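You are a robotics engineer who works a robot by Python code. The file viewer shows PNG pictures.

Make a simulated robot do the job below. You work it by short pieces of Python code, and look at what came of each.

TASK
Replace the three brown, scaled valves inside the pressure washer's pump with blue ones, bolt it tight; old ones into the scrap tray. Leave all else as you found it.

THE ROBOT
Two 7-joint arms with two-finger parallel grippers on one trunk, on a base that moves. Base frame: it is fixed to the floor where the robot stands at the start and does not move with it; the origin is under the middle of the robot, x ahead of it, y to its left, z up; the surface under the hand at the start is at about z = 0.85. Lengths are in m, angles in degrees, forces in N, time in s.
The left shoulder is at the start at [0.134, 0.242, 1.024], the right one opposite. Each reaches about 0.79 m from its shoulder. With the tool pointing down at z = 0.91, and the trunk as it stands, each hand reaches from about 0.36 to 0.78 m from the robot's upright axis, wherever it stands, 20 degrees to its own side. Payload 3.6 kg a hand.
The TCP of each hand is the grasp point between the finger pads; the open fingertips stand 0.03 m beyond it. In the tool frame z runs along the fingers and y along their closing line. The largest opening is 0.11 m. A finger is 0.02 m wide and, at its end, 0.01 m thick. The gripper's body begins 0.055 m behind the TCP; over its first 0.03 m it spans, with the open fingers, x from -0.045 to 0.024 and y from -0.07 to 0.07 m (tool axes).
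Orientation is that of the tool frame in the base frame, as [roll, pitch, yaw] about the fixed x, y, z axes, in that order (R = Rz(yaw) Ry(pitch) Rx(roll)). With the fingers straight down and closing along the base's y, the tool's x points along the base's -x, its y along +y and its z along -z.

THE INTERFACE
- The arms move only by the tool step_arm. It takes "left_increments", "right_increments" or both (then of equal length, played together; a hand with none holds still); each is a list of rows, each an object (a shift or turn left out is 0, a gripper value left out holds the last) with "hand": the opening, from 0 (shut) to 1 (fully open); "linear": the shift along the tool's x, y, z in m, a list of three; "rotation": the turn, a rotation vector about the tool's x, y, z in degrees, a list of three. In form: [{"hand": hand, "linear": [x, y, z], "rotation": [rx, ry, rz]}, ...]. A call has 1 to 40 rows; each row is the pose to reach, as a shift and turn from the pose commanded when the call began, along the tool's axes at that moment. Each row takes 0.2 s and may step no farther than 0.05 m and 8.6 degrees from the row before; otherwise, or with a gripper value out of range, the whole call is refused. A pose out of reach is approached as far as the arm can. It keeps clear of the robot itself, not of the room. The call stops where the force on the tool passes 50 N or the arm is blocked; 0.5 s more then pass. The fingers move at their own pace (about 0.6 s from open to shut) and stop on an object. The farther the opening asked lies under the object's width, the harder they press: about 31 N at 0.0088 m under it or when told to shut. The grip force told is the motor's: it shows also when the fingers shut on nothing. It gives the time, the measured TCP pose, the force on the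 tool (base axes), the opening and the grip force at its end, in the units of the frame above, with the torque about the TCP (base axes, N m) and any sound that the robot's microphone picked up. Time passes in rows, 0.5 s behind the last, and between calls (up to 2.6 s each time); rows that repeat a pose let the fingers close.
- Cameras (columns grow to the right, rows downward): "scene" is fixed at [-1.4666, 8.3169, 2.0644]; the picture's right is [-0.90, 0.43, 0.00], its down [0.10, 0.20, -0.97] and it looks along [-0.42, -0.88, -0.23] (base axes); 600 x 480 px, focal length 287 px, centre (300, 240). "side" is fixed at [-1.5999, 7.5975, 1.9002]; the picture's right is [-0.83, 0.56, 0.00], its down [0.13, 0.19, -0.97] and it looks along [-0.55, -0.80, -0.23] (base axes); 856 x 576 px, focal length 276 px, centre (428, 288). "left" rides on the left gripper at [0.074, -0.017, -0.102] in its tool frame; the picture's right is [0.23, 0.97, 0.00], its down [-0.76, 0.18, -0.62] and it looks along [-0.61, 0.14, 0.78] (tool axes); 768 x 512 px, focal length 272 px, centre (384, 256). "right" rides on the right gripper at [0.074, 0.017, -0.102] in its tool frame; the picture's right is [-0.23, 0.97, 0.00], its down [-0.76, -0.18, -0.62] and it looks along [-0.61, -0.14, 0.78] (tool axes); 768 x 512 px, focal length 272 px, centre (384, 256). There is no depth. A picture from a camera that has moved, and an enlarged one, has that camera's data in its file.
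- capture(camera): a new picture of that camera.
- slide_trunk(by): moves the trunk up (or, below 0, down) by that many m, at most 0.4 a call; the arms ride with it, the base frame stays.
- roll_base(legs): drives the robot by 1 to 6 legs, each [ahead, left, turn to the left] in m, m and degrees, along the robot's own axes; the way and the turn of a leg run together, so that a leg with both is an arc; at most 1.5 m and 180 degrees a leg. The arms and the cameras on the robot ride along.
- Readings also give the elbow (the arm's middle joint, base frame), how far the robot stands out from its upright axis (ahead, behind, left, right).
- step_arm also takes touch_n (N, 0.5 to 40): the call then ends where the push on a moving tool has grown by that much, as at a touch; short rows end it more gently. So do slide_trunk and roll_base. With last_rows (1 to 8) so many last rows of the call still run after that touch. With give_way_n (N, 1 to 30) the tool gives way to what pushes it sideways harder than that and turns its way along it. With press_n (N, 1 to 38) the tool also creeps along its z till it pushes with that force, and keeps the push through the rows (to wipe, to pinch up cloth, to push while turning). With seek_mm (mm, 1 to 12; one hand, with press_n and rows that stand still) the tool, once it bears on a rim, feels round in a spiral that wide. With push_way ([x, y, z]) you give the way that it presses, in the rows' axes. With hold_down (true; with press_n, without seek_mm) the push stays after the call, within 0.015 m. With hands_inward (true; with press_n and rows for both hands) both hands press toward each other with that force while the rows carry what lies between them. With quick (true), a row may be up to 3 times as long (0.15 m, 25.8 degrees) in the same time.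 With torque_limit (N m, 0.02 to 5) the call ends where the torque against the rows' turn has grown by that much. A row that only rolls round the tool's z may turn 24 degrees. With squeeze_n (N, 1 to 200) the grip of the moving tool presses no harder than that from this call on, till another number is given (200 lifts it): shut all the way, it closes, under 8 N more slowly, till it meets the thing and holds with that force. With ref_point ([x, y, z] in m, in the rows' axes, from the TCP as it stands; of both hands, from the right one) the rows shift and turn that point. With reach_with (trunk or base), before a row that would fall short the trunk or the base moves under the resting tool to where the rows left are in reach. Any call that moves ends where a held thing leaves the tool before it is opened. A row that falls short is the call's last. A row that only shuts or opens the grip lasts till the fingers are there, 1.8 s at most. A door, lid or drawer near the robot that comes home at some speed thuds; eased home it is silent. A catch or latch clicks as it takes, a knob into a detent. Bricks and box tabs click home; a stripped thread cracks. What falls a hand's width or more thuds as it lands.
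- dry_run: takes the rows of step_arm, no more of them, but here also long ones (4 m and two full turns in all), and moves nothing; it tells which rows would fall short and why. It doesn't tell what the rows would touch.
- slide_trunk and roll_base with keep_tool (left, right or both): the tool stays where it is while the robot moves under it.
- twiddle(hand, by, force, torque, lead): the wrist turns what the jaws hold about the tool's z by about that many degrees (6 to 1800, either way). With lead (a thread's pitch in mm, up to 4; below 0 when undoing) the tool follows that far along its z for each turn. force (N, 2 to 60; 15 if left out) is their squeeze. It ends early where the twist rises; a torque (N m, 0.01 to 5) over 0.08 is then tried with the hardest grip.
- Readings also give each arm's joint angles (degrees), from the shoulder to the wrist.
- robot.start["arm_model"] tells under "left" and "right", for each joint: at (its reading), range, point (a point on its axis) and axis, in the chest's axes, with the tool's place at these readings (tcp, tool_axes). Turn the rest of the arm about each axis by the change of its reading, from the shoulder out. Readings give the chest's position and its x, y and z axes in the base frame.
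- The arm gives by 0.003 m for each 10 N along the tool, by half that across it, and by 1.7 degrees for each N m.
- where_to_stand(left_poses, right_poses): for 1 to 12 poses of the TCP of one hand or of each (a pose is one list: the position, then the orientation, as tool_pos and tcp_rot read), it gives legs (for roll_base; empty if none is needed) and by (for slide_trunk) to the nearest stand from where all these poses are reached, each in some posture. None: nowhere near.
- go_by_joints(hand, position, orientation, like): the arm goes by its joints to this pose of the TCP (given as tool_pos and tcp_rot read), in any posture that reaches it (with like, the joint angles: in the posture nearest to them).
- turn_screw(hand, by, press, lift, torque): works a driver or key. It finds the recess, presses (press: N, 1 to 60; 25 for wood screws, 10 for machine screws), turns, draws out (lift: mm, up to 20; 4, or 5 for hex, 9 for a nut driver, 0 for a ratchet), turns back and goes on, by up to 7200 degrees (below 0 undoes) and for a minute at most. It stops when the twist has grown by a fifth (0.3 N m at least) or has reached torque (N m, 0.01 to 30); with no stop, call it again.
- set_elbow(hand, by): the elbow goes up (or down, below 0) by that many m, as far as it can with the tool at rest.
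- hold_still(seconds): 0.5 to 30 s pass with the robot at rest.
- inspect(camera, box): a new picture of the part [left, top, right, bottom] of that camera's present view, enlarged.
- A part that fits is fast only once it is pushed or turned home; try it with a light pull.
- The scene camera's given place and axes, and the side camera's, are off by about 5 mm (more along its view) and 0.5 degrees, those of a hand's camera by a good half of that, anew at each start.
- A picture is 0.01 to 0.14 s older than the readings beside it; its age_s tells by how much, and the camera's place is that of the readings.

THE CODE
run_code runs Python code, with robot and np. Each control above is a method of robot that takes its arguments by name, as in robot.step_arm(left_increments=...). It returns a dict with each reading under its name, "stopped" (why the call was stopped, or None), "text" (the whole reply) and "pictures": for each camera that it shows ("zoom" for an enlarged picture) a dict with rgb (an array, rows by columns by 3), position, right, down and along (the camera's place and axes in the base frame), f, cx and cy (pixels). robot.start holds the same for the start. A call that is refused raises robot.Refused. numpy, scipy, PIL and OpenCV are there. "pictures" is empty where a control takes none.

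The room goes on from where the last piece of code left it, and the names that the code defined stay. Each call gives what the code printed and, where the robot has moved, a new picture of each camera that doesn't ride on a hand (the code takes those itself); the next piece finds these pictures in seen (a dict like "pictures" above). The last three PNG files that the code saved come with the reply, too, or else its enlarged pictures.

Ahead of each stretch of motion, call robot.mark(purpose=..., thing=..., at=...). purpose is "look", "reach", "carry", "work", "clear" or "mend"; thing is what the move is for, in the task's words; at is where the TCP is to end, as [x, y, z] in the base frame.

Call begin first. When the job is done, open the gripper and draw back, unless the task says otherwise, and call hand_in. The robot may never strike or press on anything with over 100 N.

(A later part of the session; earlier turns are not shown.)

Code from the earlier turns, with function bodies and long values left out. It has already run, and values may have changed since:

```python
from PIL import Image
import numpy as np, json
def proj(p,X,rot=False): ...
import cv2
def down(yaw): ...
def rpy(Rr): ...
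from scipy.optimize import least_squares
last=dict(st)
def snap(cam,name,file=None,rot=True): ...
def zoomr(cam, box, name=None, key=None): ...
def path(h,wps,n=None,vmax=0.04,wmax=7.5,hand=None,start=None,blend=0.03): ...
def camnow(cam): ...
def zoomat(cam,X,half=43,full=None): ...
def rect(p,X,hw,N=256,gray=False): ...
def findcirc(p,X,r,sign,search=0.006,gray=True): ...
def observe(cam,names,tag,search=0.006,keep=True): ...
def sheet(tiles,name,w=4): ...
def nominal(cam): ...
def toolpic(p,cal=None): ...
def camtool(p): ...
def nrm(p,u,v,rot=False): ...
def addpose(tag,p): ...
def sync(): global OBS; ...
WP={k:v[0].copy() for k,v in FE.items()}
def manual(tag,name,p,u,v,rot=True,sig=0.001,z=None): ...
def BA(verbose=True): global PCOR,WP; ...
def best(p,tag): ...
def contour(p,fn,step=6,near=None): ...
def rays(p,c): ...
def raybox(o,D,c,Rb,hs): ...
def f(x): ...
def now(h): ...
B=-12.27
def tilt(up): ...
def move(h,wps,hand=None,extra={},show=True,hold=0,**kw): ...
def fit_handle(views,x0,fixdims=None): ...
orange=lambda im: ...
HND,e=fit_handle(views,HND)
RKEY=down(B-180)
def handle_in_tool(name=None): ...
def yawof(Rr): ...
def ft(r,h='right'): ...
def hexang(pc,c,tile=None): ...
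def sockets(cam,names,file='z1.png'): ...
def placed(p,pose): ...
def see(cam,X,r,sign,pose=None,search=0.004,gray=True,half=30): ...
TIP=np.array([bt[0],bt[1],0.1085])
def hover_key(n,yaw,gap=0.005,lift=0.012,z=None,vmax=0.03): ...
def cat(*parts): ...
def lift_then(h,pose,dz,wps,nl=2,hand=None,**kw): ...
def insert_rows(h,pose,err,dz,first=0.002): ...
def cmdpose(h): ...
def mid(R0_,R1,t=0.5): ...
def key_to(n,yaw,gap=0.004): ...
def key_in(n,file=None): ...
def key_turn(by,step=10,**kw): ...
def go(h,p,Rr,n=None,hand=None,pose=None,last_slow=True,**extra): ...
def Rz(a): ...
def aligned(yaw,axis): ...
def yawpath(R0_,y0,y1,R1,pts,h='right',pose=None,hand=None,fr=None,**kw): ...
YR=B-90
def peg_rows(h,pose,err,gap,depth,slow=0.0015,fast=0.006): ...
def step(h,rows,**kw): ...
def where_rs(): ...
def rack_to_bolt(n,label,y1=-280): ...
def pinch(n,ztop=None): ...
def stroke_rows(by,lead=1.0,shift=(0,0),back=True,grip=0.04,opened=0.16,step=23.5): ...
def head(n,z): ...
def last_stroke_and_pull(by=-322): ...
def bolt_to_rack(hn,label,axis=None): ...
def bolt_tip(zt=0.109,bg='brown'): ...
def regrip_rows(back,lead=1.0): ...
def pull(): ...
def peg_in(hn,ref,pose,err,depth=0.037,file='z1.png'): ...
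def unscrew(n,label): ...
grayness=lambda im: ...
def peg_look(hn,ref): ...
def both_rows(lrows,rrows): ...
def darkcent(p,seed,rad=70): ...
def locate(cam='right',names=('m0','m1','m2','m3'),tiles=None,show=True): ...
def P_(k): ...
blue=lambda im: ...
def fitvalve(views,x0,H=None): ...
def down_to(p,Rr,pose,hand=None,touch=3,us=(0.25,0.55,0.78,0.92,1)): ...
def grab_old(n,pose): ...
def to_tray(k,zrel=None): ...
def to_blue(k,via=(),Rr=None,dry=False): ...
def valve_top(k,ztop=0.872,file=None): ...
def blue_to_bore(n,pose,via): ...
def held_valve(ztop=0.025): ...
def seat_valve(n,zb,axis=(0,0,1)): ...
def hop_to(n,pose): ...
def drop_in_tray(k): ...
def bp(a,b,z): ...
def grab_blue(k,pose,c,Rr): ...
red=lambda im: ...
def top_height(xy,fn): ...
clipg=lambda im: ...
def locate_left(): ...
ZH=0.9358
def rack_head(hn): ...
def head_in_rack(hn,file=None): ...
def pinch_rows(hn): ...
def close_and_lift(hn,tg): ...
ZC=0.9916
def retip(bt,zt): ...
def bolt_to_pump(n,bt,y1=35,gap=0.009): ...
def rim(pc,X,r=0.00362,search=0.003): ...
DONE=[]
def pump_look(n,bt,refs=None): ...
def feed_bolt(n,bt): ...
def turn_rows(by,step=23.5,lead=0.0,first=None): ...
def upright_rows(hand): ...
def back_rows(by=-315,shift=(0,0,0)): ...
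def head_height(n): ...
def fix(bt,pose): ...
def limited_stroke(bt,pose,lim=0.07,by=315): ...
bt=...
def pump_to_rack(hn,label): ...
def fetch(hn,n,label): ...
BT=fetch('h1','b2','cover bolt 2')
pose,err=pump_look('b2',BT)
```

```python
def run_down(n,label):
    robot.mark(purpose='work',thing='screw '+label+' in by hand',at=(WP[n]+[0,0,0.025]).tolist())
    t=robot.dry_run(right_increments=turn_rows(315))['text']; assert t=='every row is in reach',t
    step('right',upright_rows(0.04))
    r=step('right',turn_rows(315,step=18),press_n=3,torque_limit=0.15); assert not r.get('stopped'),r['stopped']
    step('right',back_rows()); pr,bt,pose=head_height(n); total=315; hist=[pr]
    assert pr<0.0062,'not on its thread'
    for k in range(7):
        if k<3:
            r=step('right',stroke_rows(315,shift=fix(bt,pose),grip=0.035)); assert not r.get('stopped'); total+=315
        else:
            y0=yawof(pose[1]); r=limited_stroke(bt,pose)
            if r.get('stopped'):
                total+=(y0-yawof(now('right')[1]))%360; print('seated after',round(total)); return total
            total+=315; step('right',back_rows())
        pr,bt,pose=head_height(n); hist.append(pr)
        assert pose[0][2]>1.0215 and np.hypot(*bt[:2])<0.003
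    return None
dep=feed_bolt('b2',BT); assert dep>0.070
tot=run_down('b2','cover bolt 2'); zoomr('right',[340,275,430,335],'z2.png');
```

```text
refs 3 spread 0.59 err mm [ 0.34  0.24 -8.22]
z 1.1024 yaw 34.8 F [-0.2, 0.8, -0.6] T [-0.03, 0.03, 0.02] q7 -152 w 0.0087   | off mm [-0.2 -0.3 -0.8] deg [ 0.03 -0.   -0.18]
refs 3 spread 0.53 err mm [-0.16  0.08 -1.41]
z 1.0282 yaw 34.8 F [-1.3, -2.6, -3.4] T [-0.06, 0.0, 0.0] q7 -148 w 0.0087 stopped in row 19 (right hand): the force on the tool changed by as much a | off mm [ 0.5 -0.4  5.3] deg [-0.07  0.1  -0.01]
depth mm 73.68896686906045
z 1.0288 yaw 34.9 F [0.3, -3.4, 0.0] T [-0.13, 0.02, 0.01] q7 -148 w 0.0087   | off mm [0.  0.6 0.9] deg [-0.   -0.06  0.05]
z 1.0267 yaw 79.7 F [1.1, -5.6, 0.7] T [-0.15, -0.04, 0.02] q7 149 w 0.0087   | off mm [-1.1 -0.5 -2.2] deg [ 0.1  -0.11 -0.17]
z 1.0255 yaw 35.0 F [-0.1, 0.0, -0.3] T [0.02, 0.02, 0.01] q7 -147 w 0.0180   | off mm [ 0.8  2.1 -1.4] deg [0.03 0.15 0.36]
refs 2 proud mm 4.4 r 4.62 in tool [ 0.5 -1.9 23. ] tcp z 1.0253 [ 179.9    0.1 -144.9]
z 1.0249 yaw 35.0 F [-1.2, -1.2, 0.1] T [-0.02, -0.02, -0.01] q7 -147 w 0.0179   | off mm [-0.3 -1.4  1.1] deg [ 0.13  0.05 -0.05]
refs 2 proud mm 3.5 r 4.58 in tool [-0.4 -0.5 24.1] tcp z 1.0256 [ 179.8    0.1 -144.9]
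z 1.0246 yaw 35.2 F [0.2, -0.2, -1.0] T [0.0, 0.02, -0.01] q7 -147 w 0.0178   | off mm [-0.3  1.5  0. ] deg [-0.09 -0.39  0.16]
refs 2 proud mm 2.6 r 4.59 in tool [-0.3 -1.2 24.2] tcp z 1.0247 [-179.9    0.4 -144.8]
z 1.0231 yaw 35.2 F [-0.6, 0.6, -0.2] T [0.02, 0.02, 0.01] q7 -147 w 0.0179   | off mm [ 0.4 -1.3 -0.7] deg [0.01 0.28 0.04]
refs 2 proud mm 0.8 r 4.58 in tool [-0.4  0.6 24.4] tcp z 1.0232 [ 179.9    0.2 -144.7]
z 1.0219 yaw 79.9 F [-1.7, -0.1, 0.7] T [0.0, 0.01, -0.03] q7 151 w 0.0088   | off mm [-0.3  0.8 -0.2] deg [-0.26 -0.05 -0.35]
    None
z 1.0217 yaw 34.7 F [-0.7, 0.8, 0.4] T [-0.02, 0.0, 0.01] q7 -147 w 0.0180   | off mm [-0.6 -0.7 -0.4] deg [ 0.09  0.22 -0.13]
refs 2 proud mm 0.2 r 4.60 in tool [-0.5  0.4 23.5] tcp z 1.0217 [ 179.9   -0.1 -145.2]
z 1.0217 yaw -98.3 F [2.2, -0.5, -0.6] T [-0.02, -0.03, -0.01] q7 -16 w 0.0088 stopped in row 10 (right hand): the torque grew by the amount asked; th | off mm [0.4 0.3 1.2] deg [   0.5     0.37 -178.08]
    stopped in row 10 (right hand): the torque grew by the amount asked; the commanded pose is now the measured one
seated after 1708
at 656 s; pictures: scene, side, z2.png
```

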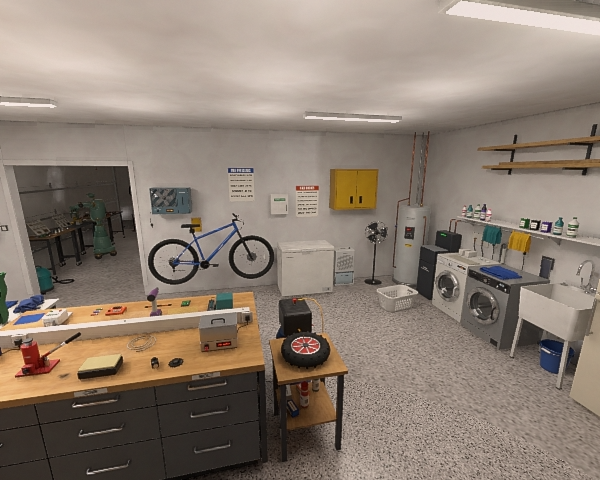

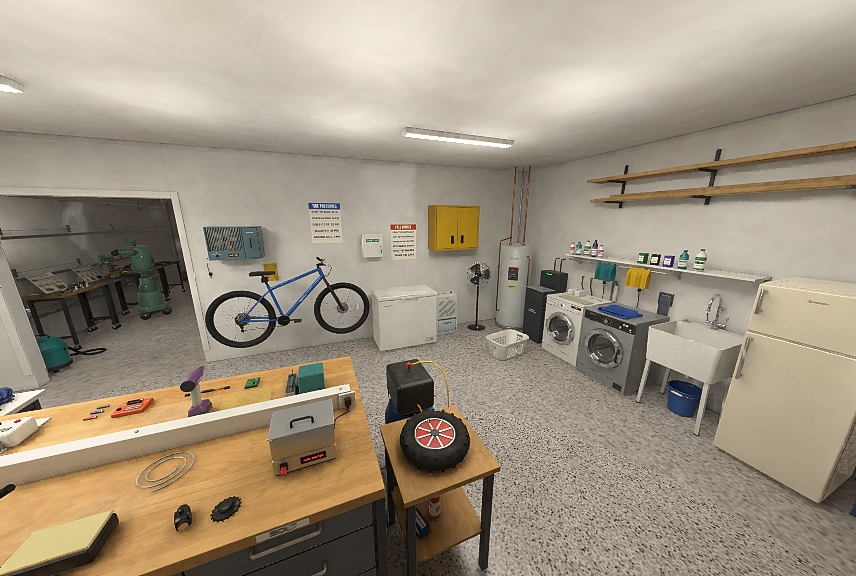

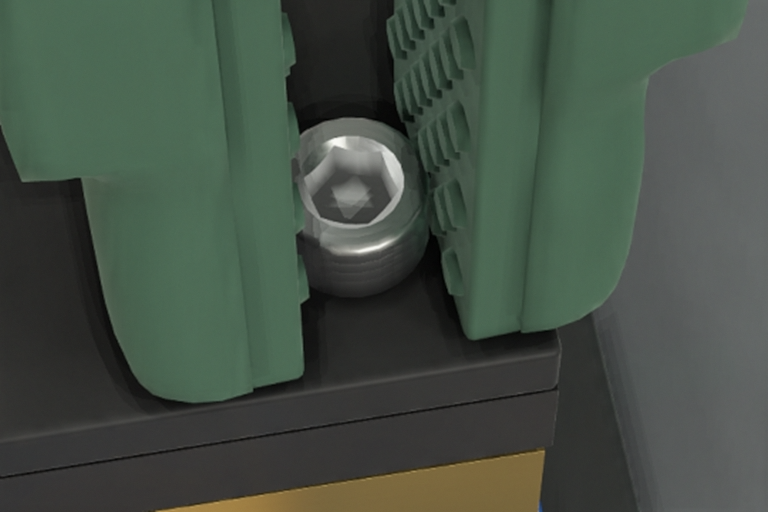

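```python
DONE.append('b2')
def pump_look(n,bt,refs=None):
    pose=now('right'); ds=[]; full=placed(camnow('right'),pose)
    for m in ('b0','b1','b2','b3'):
        X=WP[m].copy() if m in DONE else np.r_[WP[m][:2],ZC]
        u,v=proj(full,X,True)
        if not(10<u<758 and 10<v<502): continue
        if m in DONE:
            c,rr_,res,im=see('right',X,0.0049,1,pose,search=0.003); ok=res<0.05 and abs(rr_-0.00487)<0.0002; q_=rr_*1e3
        else:
            c,sc,im=rim(placed(zoomat('right',X,half=22),pose),X); ok=sc>0.6; q_=sc
        print('  ',m,np.round((c-X)[:2]*1e3,2),round(q_,2),ok)
        if ok: ds.append((c-X,max(0.05,np.linalg.norm(X-WP[n]))))
    assert ds,'no landmark'
    w=np.array([1/d[1] for d in ds]); d=(np.array([d[0] for d in ds])*w[:,None]).sum(0)/w.sum()
    err=np.r_[WP[n][:2],ZC]+d-pose[0]-pose[1]@bt
    print('refs',len(ds),'err mm',np.round(err*1e3,2)); return pose,err
def fix(bt,pose):
    return (bt[0]*0.6,bt[1]*0.6) if np.hypot(*bt[:2])>0.0007 else (0,0)
def limited_stroke(bt,pose,lim=0.07,by=315):
    rows=stroke_rows(by,shift=fix(bt,pose),back=False,grip=0.035,step=18)
    up=max(0,1.0236-pose[0][2])
    if up>0: rows=[{'linear':[0,0,-up]}]*(up>0.0005)+[dict(r_,linear=(np.array(r_['linear'])-[0,0,up]).tolist()) for r_ in rows]
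    r=step('right',rows,torque_limit=lim); return r
BT=fetch('h2','b1','cover bolt 3'); pose,err=pump_look('b1',BT)
```

```text
z 0.9784 yaw -102.1 F [0.3, 0.2, 0.2] T [0.01, 0.02, 0.03] q7 -52 w 0.0207   | off mm [-0.5  0.  -0. ] deg [ 0.19 -0.06  0.14]
h2 head off the hole mm [-0.2 -0.1] res 0.01 in tool [-0.2  0.3 42. ]
z 0.9604 yaw -102.1 F [-0.6, -0.5, -0.4] T [0.04, 0.01, -0.03] q7 -52 w 0.0207   | off mm [ 0.2 -0.1  0.5] deg [0.07 0.01 0.21]
z 0.9597 yaw -102.1 F [-0.8, -0.1, -0.1] T [-0.02, 0.01, 0.04] q7 -52 w 0.0086   | off mm [-0.8  1.1 -1.5] deg [0.  0.1 0. ]
z 1.0097 yaw -102.1 F [-0.2, 0.3, 0.7] T [-0.02, -0.02, 0.03] q7 -54 w 0.0086   | off mm [ 0.6 -2.4  0.3] deg [ 0.02 -0.02 -0.05]
tip [ -0.3   0.1 109.1] [387. 330. 112. 110.]
z 1.1101 yaw 34.9 F [-0.2, -0.8, 0.2] T [0.0, 0.02, 0.02] q7 -147 w 0.0086   | off mm [ 2.2  1.9 -0.3] deg [ 0.24  0.03 -0.11]
   b0 [-0.44  0.2 ] 4.85 True
   b1 [-0.46  0.26] 0.8 True
   b2 [-0.28 -0.17] 4.86 True
   b3 [-0.72  0.33] 0.9 True
refs 4 err mm [-2.64 -2.17 -8.71]
at 668 s; pictures: scene, side, z1.png, z2.png, z3.png
```

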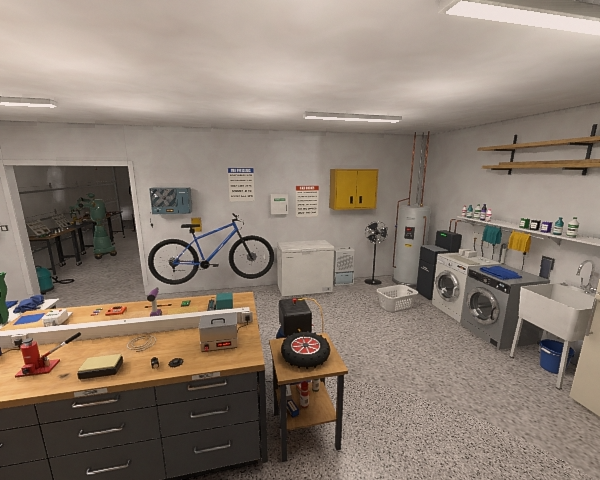

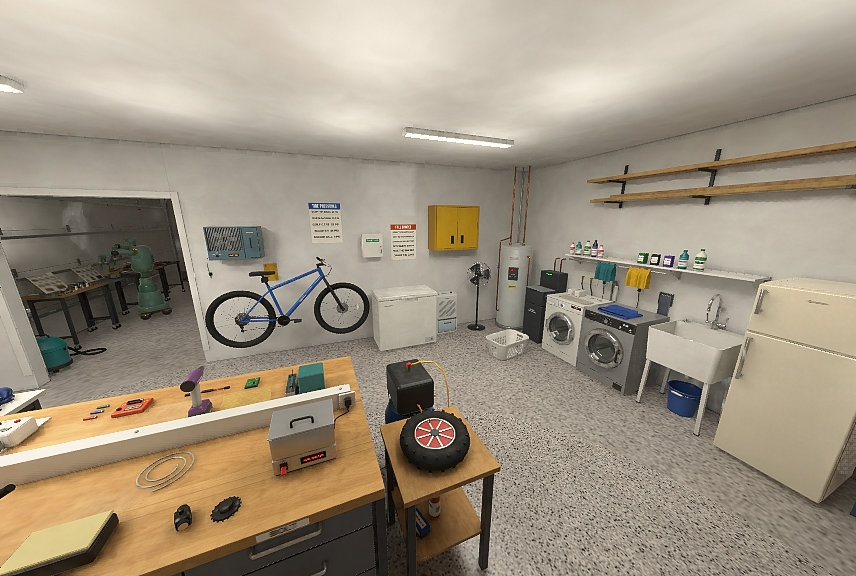

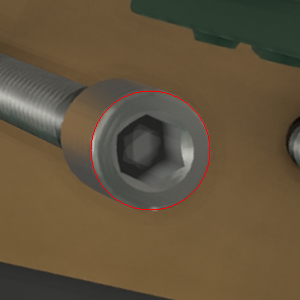

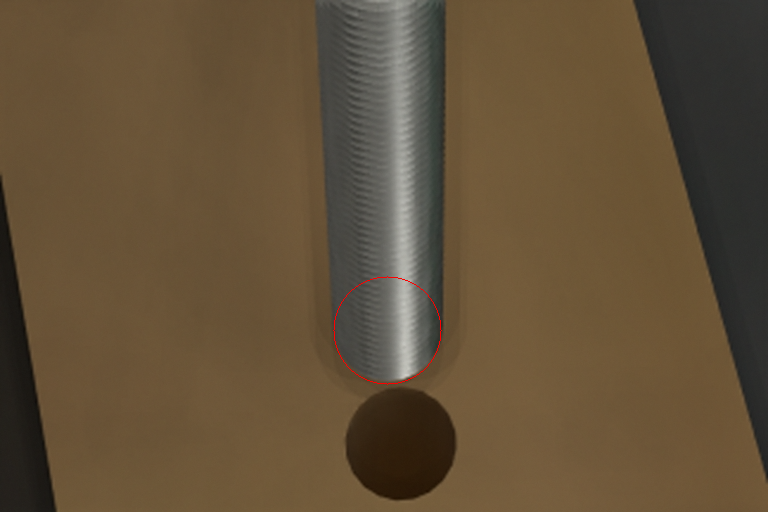

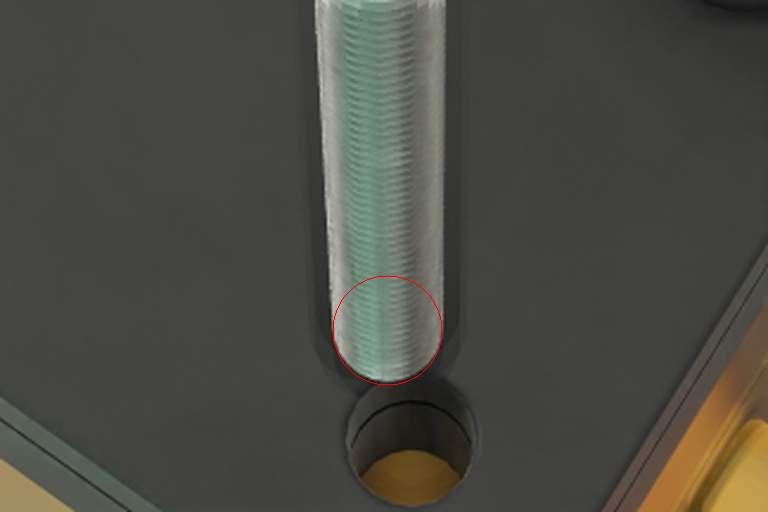

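```python
def head_height(n):
    pose=now('right'); ds=[]; full=placed(camnow('right'),pose)
    for m in [k for k in('b0','b1','b2','b3') if k!=n]:
        X=WP[m].copy() if m in DONE else np.r_[WP[m][:2],ZC]
        u,v=proj(full,X,True)
        if not(10<u<758 and 10<v<502): continue
        if m in DONE: c,rr_,res,im=see('right',X,0.0049,1,pose,search=0.003); ok=res<0.05 and abs(rr_-0.00487)<0.0002
        else: c,sc,im=rim(placed(zoomat('right',X,half=22),pose),X); ok=sc>0.65
        if ok and np.hypot(*(c-X)[:2])<0.0025: ds.append(c-X)
    d=np.median(ds,axis=0) if ds else np.zeros(3)
    z0=pose[0][2]-0.025; c,rr_,res,im=see('right',np.r_[(WP[n]+d)[:2],z0],0.0049,1,pose,search=0.003)
    o=pose[0]+pose[1]@toolpic({'cam':'right'})['position']; D=c-o; t=((WP[n]+d)[:2]-o[:2])@D[:2]/(D[:2]@D[:2]); z=o[2]+t*D[2]
    bt=pose[1].T@(np.r_[(WP[n]+d)[:2],z]-pose[0])
    print('refs',len(ds),'proud mm %.1f'%((z-WP[n][2])*1e3),'r %.2f'%(rr_*1e3),'in tool',np.round(bt*1e3,1),'tcp z %.4f'%pose[0][2],np.round(rpy(pose[1]),1))
    return z-WP[n][2],bt,pose
dep=feed_bolt('b1',BT); assert dep>0.070
tot=run_down('b1','cover bolt 3'); zoomr('right',[340,275,430,335],'z2.png');
```

```text
b0 [-0.44  0.2 ] 4.85 True
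   b1 [-0.46  0.26] 0.79 True
   b2 [-0.29 -0.17] 4.86 True
   b3 [-0.72  0.33] 0.9 True
refs 4 err mm [-2.64 -2.17 -8.71]
z 1.1024 yaw 34.8 F [0.5, 0.2, -0.4] T [0.0, -0.03, 0.0] q7 -146 w 0.0086   | off mm [-0.5 -0.8 -0.5] deg [-0.16  0.03 -0.03]
   b0 [-0.04 -0.32] 4.86 False
   b1 [-0.46 -0.39] 0.7 True
   b2 [-0.06 -0.52] 4.85 True
   b3 [-0.39  0.  ] 0.91 True
refs 3 err mm [ 0.13  0.2  -1.75]
z 1.0275 yaw 34.8 F [-1.4, -0.6, -1.0] T [0.0, 0.02, 0.03] q7 -141 w 0.0086 stopped in row 19 (right hand): the force on the tool changed by as much a | off mm [1.2 0.5 4.7] deg [0.03 0.02 0.02]
depth mm 74.261509462067
z 1.0275 yaw 34.8 F [-1.5, -1.1, 1.3] T [-0.01, 0.03, -0.03] q7 -141 w 0.0090   | off mm [-0.4  0.5 -0.2] deg [-0.51 -0.02 -0.05]
z 1.0258 yaw 79.8 F [-1.1, -1.1, 1.8] T [-0.01, -0.02, 0.05] q7 144 w 0.0087   | off mm [-0.2 -0.9 -0.8] deg [ 0.07  0.39 -0.03]
z 1.0238 yaw 34.9 F [-0.7, 0.9, -0.1] T [0.02, 0.0, -0.01] q7 -140 w 0.0176   | off mm [-0.2  0.1 -2. ] deg [ 0.34 -0.55  0.15]
refs 0 proud mm 3.7 r 4.62 in tool [ 0.1  0.2 22.4] tcp z 1.0240 [-179.8    0.1 -145. ]
z 1.0249 yaw 34.8 F [-0.2, -0.2, -0.3] T [0.03, -0.05, 0.01] q7 -140 w 0.0176   | off mm [-0.6  0.4  1.9] deg [-0.32  0.26 -0.03]
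refs 0 proud mm 2.0 r 4.61 in tool [-0.4 -0.4 25.2] tcp z 1.0251 [-179.7   -0.3 -145.1]
z 1.0237 yaw 35.0 F [-0.7, -0.1, 0.0] T [0.01, 0.02, -0.01] q7 -139 w 0.0179   | off mm [ 0.6 -0.1 -0.7] deg [ 0.16 -0.02  0.08]
refs 0 proud mm 1.7 r 4.61 in tool [ 0.2 -0.  23.9] tcp z 1.0235 [-179.8   -0.2 -145. ]
z 1.0217 yaw 34.9 F [0.0, -0.1, 0.0] T [0.01, 0.0, 0.03] q7 -139 w 0.0177   | off mm [ 0.6 -0.4 -0.2] deg [-0.05 -0.27 -0.1 ]
refs 0 proud mm 1.6 r 4.63 in tool [ 0.5  0.7 22.8] tcp z 1.0224 [-179.6    0.  -145.1]
Traceback (most recent call last):
  File "code96", line 18, in <module>
    tot=run_down('b1','cover bolt 3'); zoomr('right',[340,275,430,335],'z2.png');
  File "code94", line 13, in run_down
    y0=yawof(pose[1]); r=limited_stroke(bt,pose)
                         ~~~~~~~~~~~~~~^^^^^^^^^
  File "code95", line 24, in limited_stroke
    if up>0: rows=[{'linear':[0,0,-up]}]*(up>0.0005)+[dict(r_,linear=(np.array(r_['linear'])-[0,0,up]).tolist()) for r_ in rows]
                  ~~~~~~~~~~~~~~~~~~~~~~^^~~~~~~~~~~
TypeError: can't multiply sequence by non-int of type 'numpy.bool'
at 703 s; pictures: scene, side, 1517_zoom.png, 1519_zoom.png, 1521_zoom.png
```

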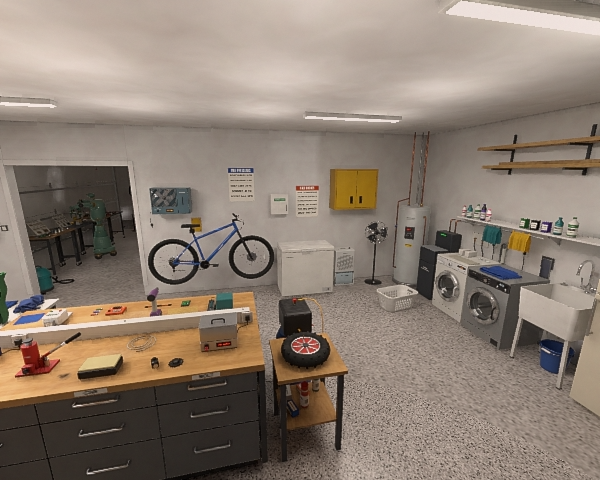

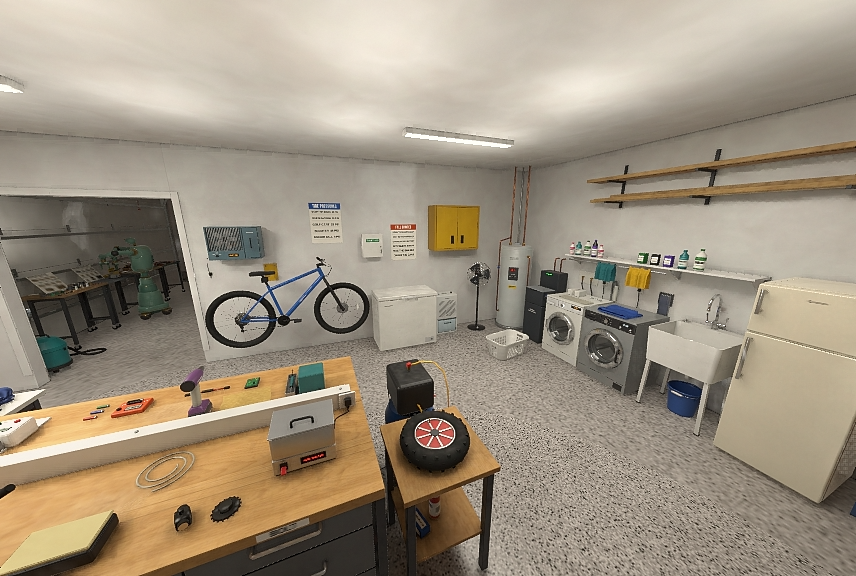

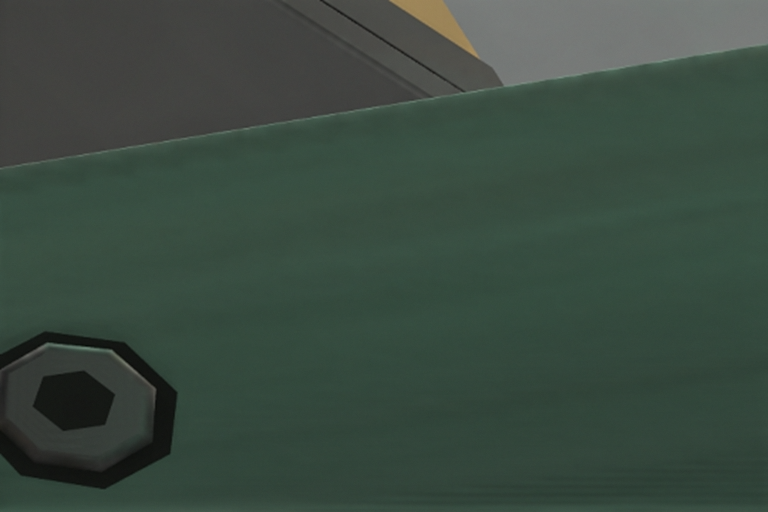

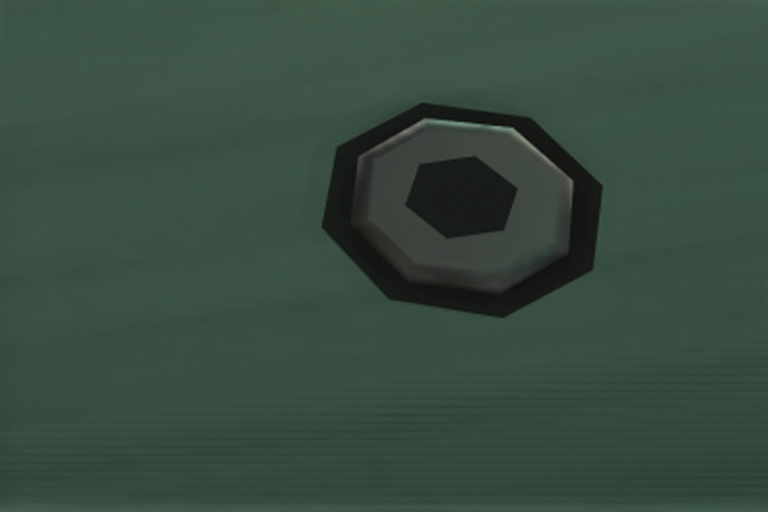

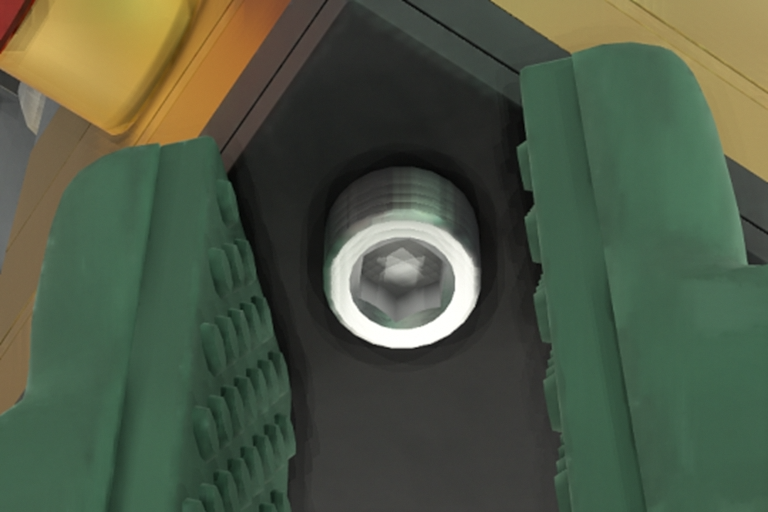

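```python
def limited_stroke(bt,pose,lim=0.07,by=315):
    rows=stroke_rows(by,shift=fix(bt,pose),back=False,grip=0.035,step=18)
    up=float(max(0,1.0236-pose[0][2]))
    rows=[dict(r_,linear=(np.array(r_['linear'])-[0,0,up]).tolist()) for r_ in rows]
    if up>0.0005: rows=[{'linear':[0,0,-up]}]+rows
    return step('right',rows,torque_limit=lim)
pr,bt,pose=head_height('b1'); total=1260; seated=False
for k in range(3):
    y0=yawof(pose[1]); r=limited_stroke(bt,pose)
    if r.get('stopped'):
        total+=(y0-yawof(now('right')[1]))%360; print('seated after',round(total)); seated=True; break
    total+=315; step('right',back_rows()); pr,bt,pose=head_height('b1')
assert seated and total>1600
DONE.append('b1')
BT=fetch('h3','b3','cover bolt 4'); pose,err=pump_look('b3',BT)
```

```text
refs 0 proud mm 1.6 r 4.63 in tool [ 0.5  0.7 22.8] tcp z 1.0224 [-179.6    0.  -145.1]
z 1.0233 yaw 79.5 F [1.8, -1.5, 0.8] T [-0.02, -0.05, 0.03] q7 151 w 0.0089   | off mm [-0.3  0.6  0.1] deg [ 0.13  0.11 -0.32]
z 1.0230 yaw 34.9 F [-0.8, -0.6, -0.9] T [0.0, -0.01, -0.01] q7 -139 w 0.0180   | off mm [-0.8  0.2  0.6] deg [-0.25 -0.08  0.35]
refs 0 proud mm -0.9 r 4.55 in tool [-0.3 -0.9 26.4] tcp z 1.0234 [-179.5   -0.1 -145.1]
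z 1.0219 yaw -113.8 F [0.2, 2.0, 0.3] T [0.01, -0.03, -0.02] q7 3 w 0.0087 stopped in row 11 (right hand): the torque grew by the amount asked; the co | off mm [-0.6 -1.9 -0.3] deg [ -0.23   0.96 166.24]
seated after 1724
z 0.9790 yaw -102.1 F [-0.5, -0.3, 0.7] T [-0.03, -0.03, 0.02] q7 -58 w 0.0206   | off mm [0.5 0.6 1.1] deg [ 0.08 -0.06  0.19]
h3 head off the hole mm [-0.8 -0.2] res 0.02 in tool [-1.1 -1.2 43.1]
z 0.9603 yaw -102.0 F [0.1, -0.4, 1.0] T [0.01, 0.01, 0.0] q7 -56 w 0.0206   | off mm [-0.4  0.9 -0.4] deg [-0.23  0.02  0.25]
z 0.9604 yaw -102.0 F [0.3, -0.5, 0.2] T [-0.02, 0.02, 0.02] q7 -57 w 0.0088   | off mm [ 1.6 -0.4  0.2] deg [-0.01  0.03  0.01]
z 1.0103 yaw -102.0 F [0.8, -0.1, 0.1] T [-0.03, 0.01, -0.02] q7 -59 w 0.0088   | off mm [-1.2 -1.   0.2] deg [-0.02  0.08 -0.01]
tip [ -0.8  -0.1 109.9] [389. 325. 112. 110.]
z 1.1110 yaw 34.7 F [0.2, 0.2, -0.2] T [0.02, 0.01, -0.01] q7 -161 w 0.0088   | off mm [2.9 1.  1.3] deg [ 0.23 -0.01 -0.25]
   b0 [-0.82  0.32] 4.87 True
   b2 [-0.74  0.23] 4.86 True
   b3 [-1.3   0.52] 0.8 True
refs 3 err mm [ -3.89  -1.07 -10.34]
at 727 s; pictures: scene, side, z1.png, z2.png, z3.png
```

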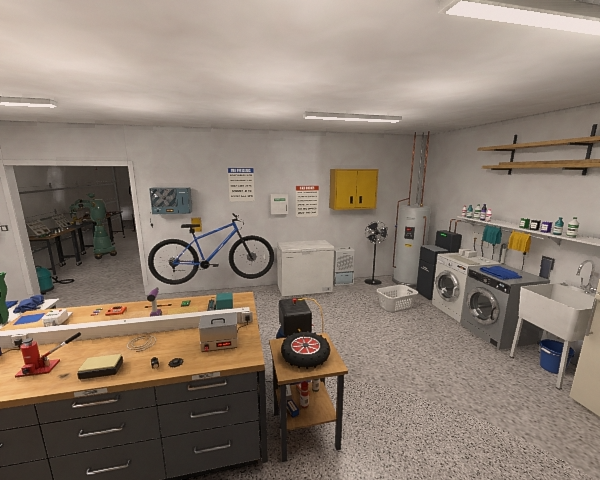

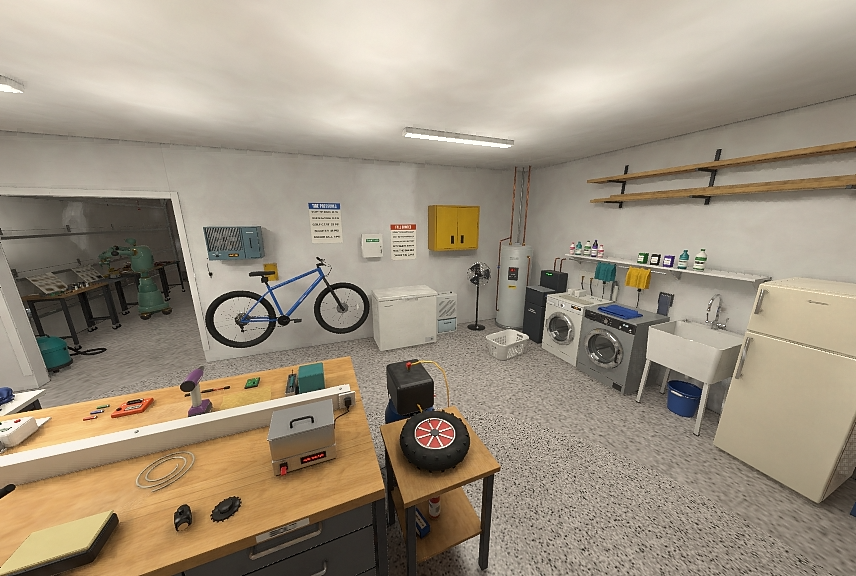

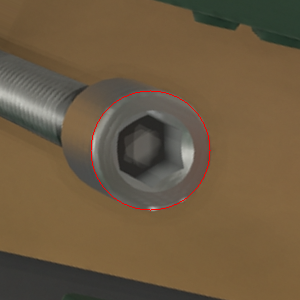

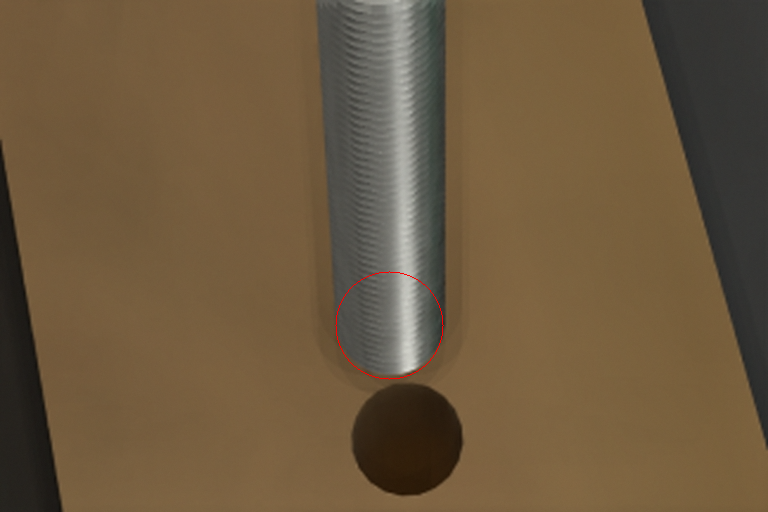

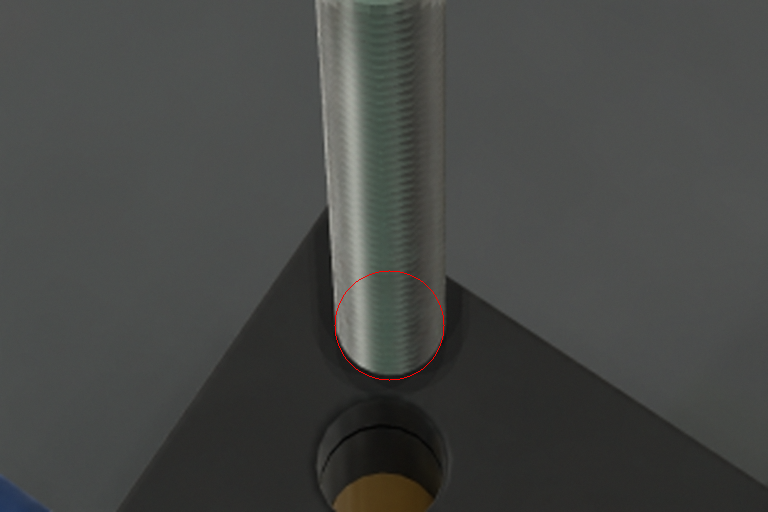

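```python
dep=feed_bolt('b3',BT); assert dep>0.070
tot=run_down('b3','cover bolt 4'); zoomr('right',[340,275,430,335],'z2.png');
```

```text
b0 [-0.82  0.32] 4.86 True
   b2 [-0.74  0.23] 4.86 True
   b3 [-1.3   0.52] 0.8 True
refs 3 err mm [ -3.89  -1.07 -10.34]
z 1.1036 yaw 34.7 F [-0.1, -0.5, -0.4] T [-0.01, -0.01, 0.03] q7 -160 w 0.0088   | off mm [ 1.9 -0.1 -1.3] deg [ 0.02 -0.02  0.04]
   b0 [0.79 0.24] 4.86 True
   b2 [ 0.78 -0.05] 4.85 True
   b3 [0.13 0.2 ] 0.68 True
refs 3 err mm [-1.21 -0.37 -0.89]
z 1.1041 yaw 34.7 F [-0.4, 0.9, -0.2] T [0.0, 0.01, 0.02] q7 -159 w 0.0088   | off mm [-1.3  0.   1.4] deg [ 0.04 -0.01 -0.04]
   b0 [-0.12  0.17] 4.87 True
   b2 [-0.08  0.32] 4.86 True
   b3 [-0.65  0.46] 0.68 True
refs 3 err mm [ 0.24  0.04 -2.31]
z 1.0271 yaw 34.7 F [2.8, 0.7, -1.5] T [0.02, -0.06, -0.03] q7 -156 w 0.0088 stopped in row 20 (right hand): the force on the tool changed by as much  | off mm [ 0.3 -0.2  4.5] deg [ 0.05 -0.22 -0.03]
depth mm 74.53089974890892
z 1.0271 yaw 34.7 F [2.9, 0.8, -0.9] T [-0.02, -0.06, -0.03] q7 -156 w 0.0089   | off mm [ 0.1  0.1 -0. ] deg [-0.05  0.19  0.01]
z 1.0258 yaw 79.4 F [2.3, 0.9, 3.3] T [0.0, -0.09, 0.0] q7 150 w 0.0090   | off mm [ 0.3 -0.1 -1.1] deg [ 0.35 -0.18 -0.34]
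z 1.0251 yaw 34.7 F [-0.3, -0.9, -0.2] T [0.0, 0.03, 0.0] q7 -155 w 0.0179   | off mm [-0.1 -0.4 -1.1] deg [-0.42  0.14  0.39]
refs 2 proud mm 3.6 r 4.62 in tool [-1.1  0.8 23.3] tcp z 1.0248 [-180.    -0.2 -145.2]
z 1.0243 yaw 35.0 F [1.0, -0.2, 0.5] T [0.01, -0.02, -0.02] q7 -155 w 0.0180   | off mm [-0.9 -0.3 -0.2] deg [ 0.09 -0.13  0.27]
refs 2 proud mm 2.8 r 4.62 in tool [-0.3  0.1 23.1] tcp z 1.0238 [-180.   -0. -145.]
z 1.0227 yaw 34.8 F [0.3, 0.2, 0.0] T [-0.03, -0.01, -0.02] q7 -155 w 0.0180   | off mm [-0.3 -0.4 -0.1] deg [ 0.11  0.06 -0.19]
refs 2 proud mm 2.2 r 4.64 in tool [-0.8 -0.4 22.7] tcp z 1.0229 [ 179.9   -0.  -145.2]
z 1.0220 yaw 35.0 F [-0.2, 0.4, -0.2] T [0.0, -0.03, -0.02] q7 -155 w 0.0179   | off mm [ 0.2 -0.6  0.2] deg [-0.25  0.18  0.14]
refs 2 proud mm 1.0 r 4.62 in tool [-0.   0.3 23.2] tcp z 1.0221 [ 180.    -0.3 -145. ]
z 1.0219 yaw 79.7 F [1.0, -1.7, 0.6] T [0.01, -0.01, 0.01] q7 151 w 0.0089   | off mm [-1.   1.4 -0.6] deg [-0.05 -0.3  -0.22]
z 1.0239 yaw 34.8 F [-0.8, 0.1, -0.9] T [-0.02, -0.01, -0.02] q7 -155 w 0.0180   | off mm [0.5 0.2 1.2] deg [0.14 0.22 0.06]
refs 2 proud mm 0.7 r 4.57 in tool [-0.1 -0.8 24.7] tcp z 1.0233 [ 180.    -0.2 -145.2]
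z 1.0226 yaw -116.3 F [-0.1, 1.7, 1.1] T [0.03, -0.05, -0.04] q7 -6 w 0.0091 stopped in row 11 (right hand): the torque grew by the amount asked; the  | off mm [-0.1 -0.1  0.6] deg [  0.58  -0.29 163.9 ]
seated after 1726
at 776 s; pictures: scene, side, z2.png
```

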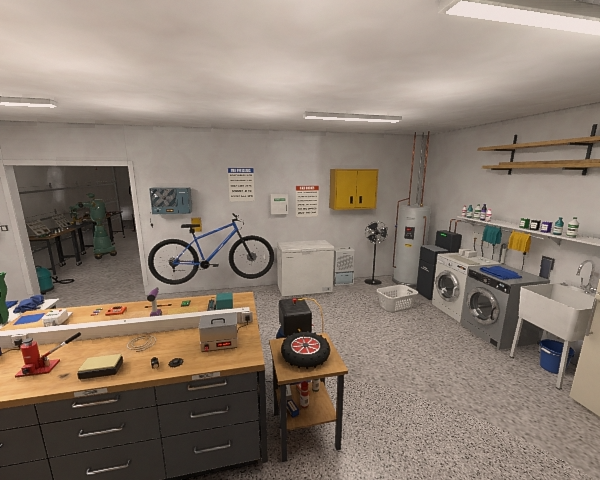

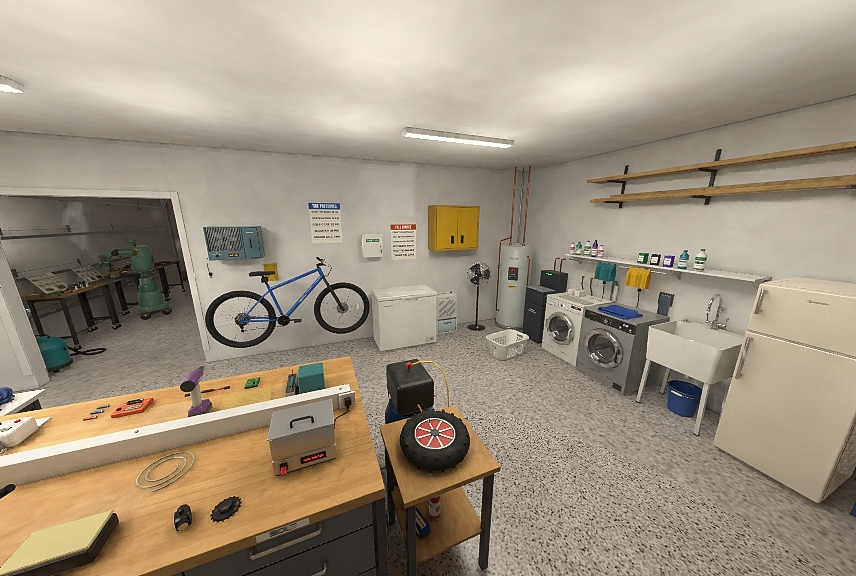

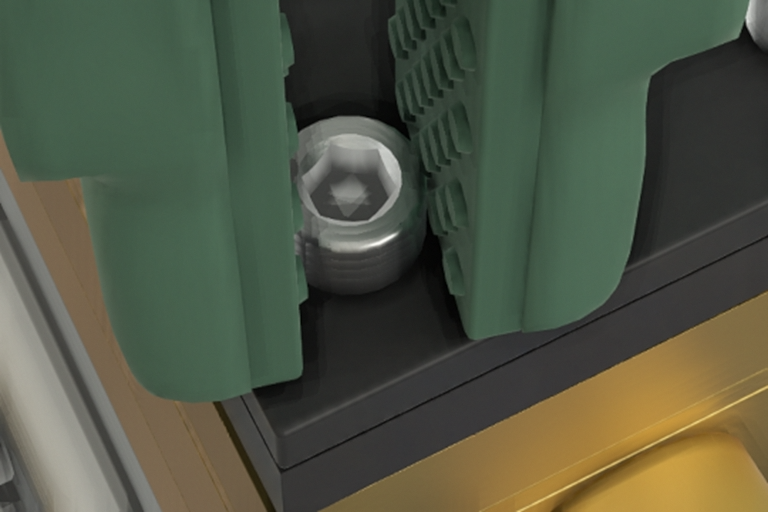

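```python
DONE.append('b3')
pose=now('right'); T,R0_=pose; kt=np.array([0.4545,-0.3128,1.008])
robot.mark(purpose='reach',thing='hex key',at=[0.4545,-0.3128,0.9585])
rows=[{'hand':0.19}]+path('right',[(T+[0,0,0.03],R0_),((0.45,-0.10,1.06),mid(R0_,RKEY,0.6)),(kt+[0,0.01,0.025],RKEY),(kt,RKEY)],start=pose,vmax=0.04,blend=0.015,hand=(1.0,0.2))
t=robot.dry_run(right_increments=rows)['text']; assert t=='every row is in reach',t
step('right',rows)
pose=now('right'); pk=zoomr('right',[270,260,510,420],'z1.png','R30key'); snap('right','R30','z2.png')
c3,rr_,res,im=see('right',WP['h3'],0.0032,-1,pose); c2,rr_,res,im=see('right',WP['h2'],0.0032,-1,pose); d=0.5*(c3-WP['h3']+c2-WP['h2']); print(d)
pose=(pose[0]-d,pose[1]); q=placed(pk,pose)
def fit_key(q,pk,x0):
    o,D=rays(q,contour(pk,orange,4))
    def f(x):
        up=np.r_[(x[:2]-WP['kh'][:2])/0.09,1]; Rb=tilt(up)@Rz(x[2])
        return (raybox(o,D,np.r_[x[:2],HND[2]],Rb,HND[4:7]-HND[7])-HND[7])*1e3
    s=least_squares(f,x0,x_scale=[1e-3,1e-3,1],loss='cauchy',f_scale=0.2); return s.x,np.median(np.abs(s.fun))
kx,e=fit_key(q,pk,[0.4545,-0.3128,B]); print(kx,e,'off the hole',(kx[:2]-WP['kh'][:2])*1e3)
```

```text
z 1.0107 yaw 167.5 F [-0.3, 0.4, -0.8] T [0.02, -0.02, 0.01] q7 20 w 0.1098   | off mm [ 0.3 -0.7  2.4] deg [-0.05 -0.15 -0.09]
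[-0.0002 -0.0012  0.    ]
[  0.4539  -0.3134 -11.9549] 0.05628846200389937 off the hole [-0.0523 -0.0638]
at 780 s; pictures: scene, side, z1.png, z2.png
```

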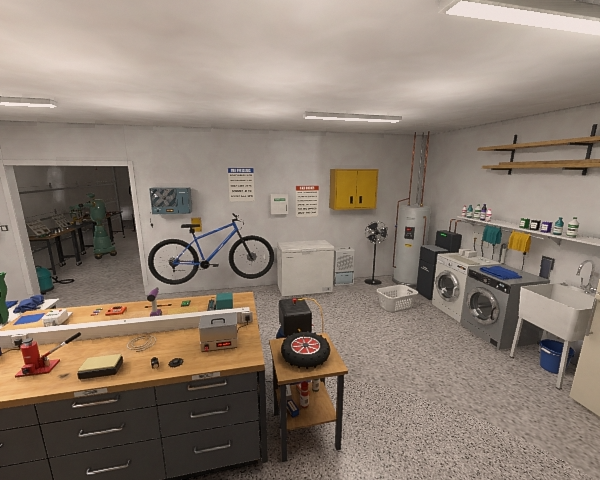

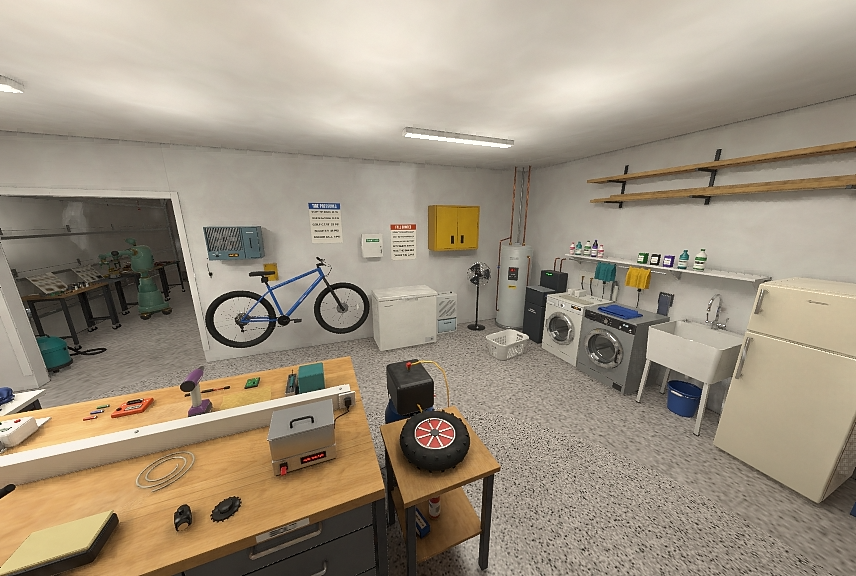

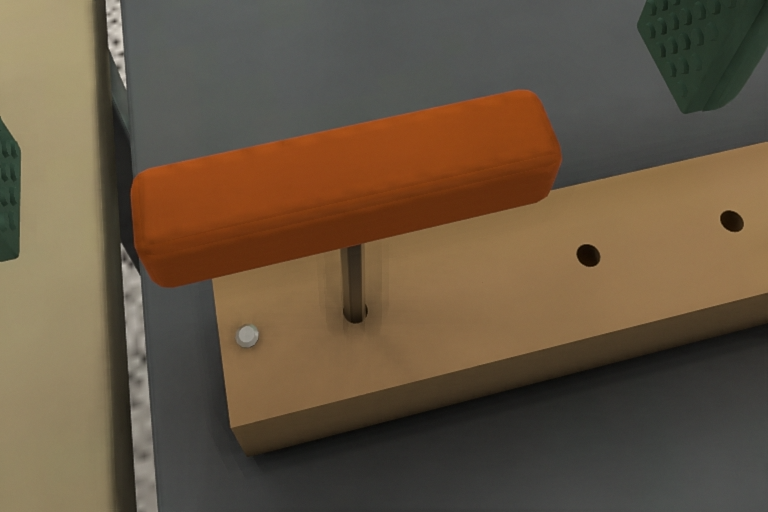

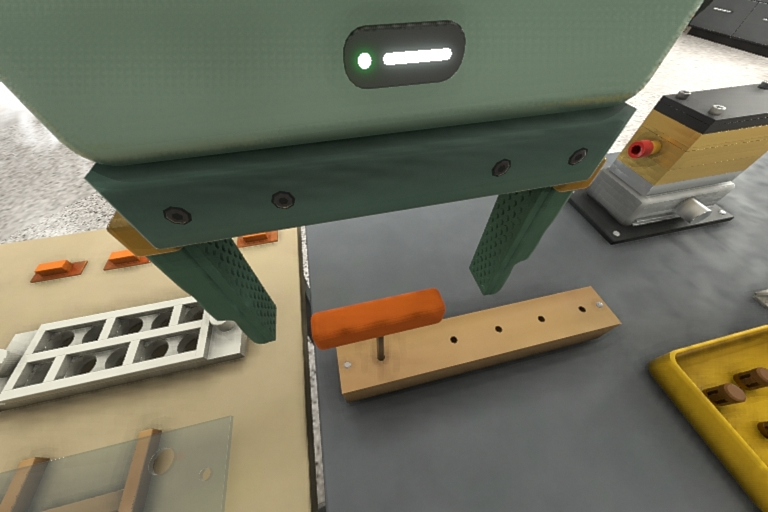

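```python
print(now('right'))
print(pose)
print(kx, TIP, RKEY)
print(WP)
```

```text
(array([ 0.4548, -0.3135,  1.0104]), array([[ 0.9768, -0.2141,  0.0026],
       [-0.2141, -0.9768, -0.0009],
       [ 0.0028,  0.0003, -1.    ]]))
(array([ 0.4549, -0.3123,  1.0104]), array([[ 0.9768, -0.2141,  0.0026],
       [-0.2141, -0.9768, -0.0009],
       [ 0.0028,  0.0003, -1.    ]]))
[  0.4539  -0.3134 -11.9549] [0.0009 0.0011 0.109 ] [[ 0.9772 -0.2125  0.    ]
 [-0.2125 -0.9772  0.    ]
 [ 0.      0.     -1.    ]]
{'b0': array([0.4153, 0.0582, 0.9979]), 'b1': array([0.3802, 0.0659, 0.9979]), 'b2': array([0.4036, 0.1731, 0.998 ]), 'b3': array([0.4387, 0.1654, 0.9979]), 'h0': array([ 0.4943, -0.1278,  0.8851]), 'h1': array([ 0.4854, -0.1687,  0.8851]), 'h2': array([ 0.4764, -0.2097,  0.8851]), 'h3': array([ 0.4675, -0.2508,  0.8851]), 'rc1': array([ 0.4658, -0.3515,  0.8851]), 'rc2': array([ 0.4269, -0.343 ,  0.8851]), 'kh': array([ 0.454 , -0.3133,  0.885 ]), 'c0': array([0.4237, 0.0454, 0.9915]), 'c1': array([0.3671, 0.0576, 0.9914]), 'c2': array([0.3952, 0.1861, 0.9915]), 'c3': array([0.4513, 0.1739, 0.9915]), 'rc3': array([ 0.5192, -0.1073,  0.8851]), 'rc4': array([ 0.4803, -0.099 ,  0.8851]), 'rs': array([ 0.4981, -0.1101,  0.8856]), 's1': array([0.3484, 0.0433, 0.8588]), 's0': array([0.4343, 0.0245, 0.8588]), 'm0': array([0.4153, 0.0582, 0.9781]), 'm1': array([0.3802, 0.0659, 0.9781]), 'm2': array([0.4036, 0.1731, 0.9781]), 'm3': array([0.4387, 0.1654, 0.9781]), 'v0': array([0.3889, 0.0875, 0.9781]), 'v1': array([0.3957, 0.1187, 0.9781]), 'v2': array([0.4025, 0.15  , 0.9781])}
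at 780 s; pictures: none, as the robot has not moved
```

```python
robot.mark(purpose='reach',thing='hex key',at=[0.4539,-0.3134,0.9585])
r=down_to([0.4539,-0.3134,0.9585],RKEY,pose,hand=None,touch=3)
print(now('right'))
p=zoomr('right',[250,200,520,420],'z1.png')
```

```text
z 0.9568 yaw 167.5 F [-0.1, 0.0, 1.0] T [-0.02, -0.02, 0.02] q7 22 w 0.1098   | off mm [-0.5 -0.2 -1.5] deg [-0.05 -0.13 -0.14]
(array([ 0.4533, -0.3148,  0.957 ]), array([[ 0.9766, -0.2149,  0.0023],
       [-0.2149, -0.9766, -0.0009],
       [ 0.0025,  0.0004, -1.    ]]))
at 782 s; pictures: scene, side, z1.png
```

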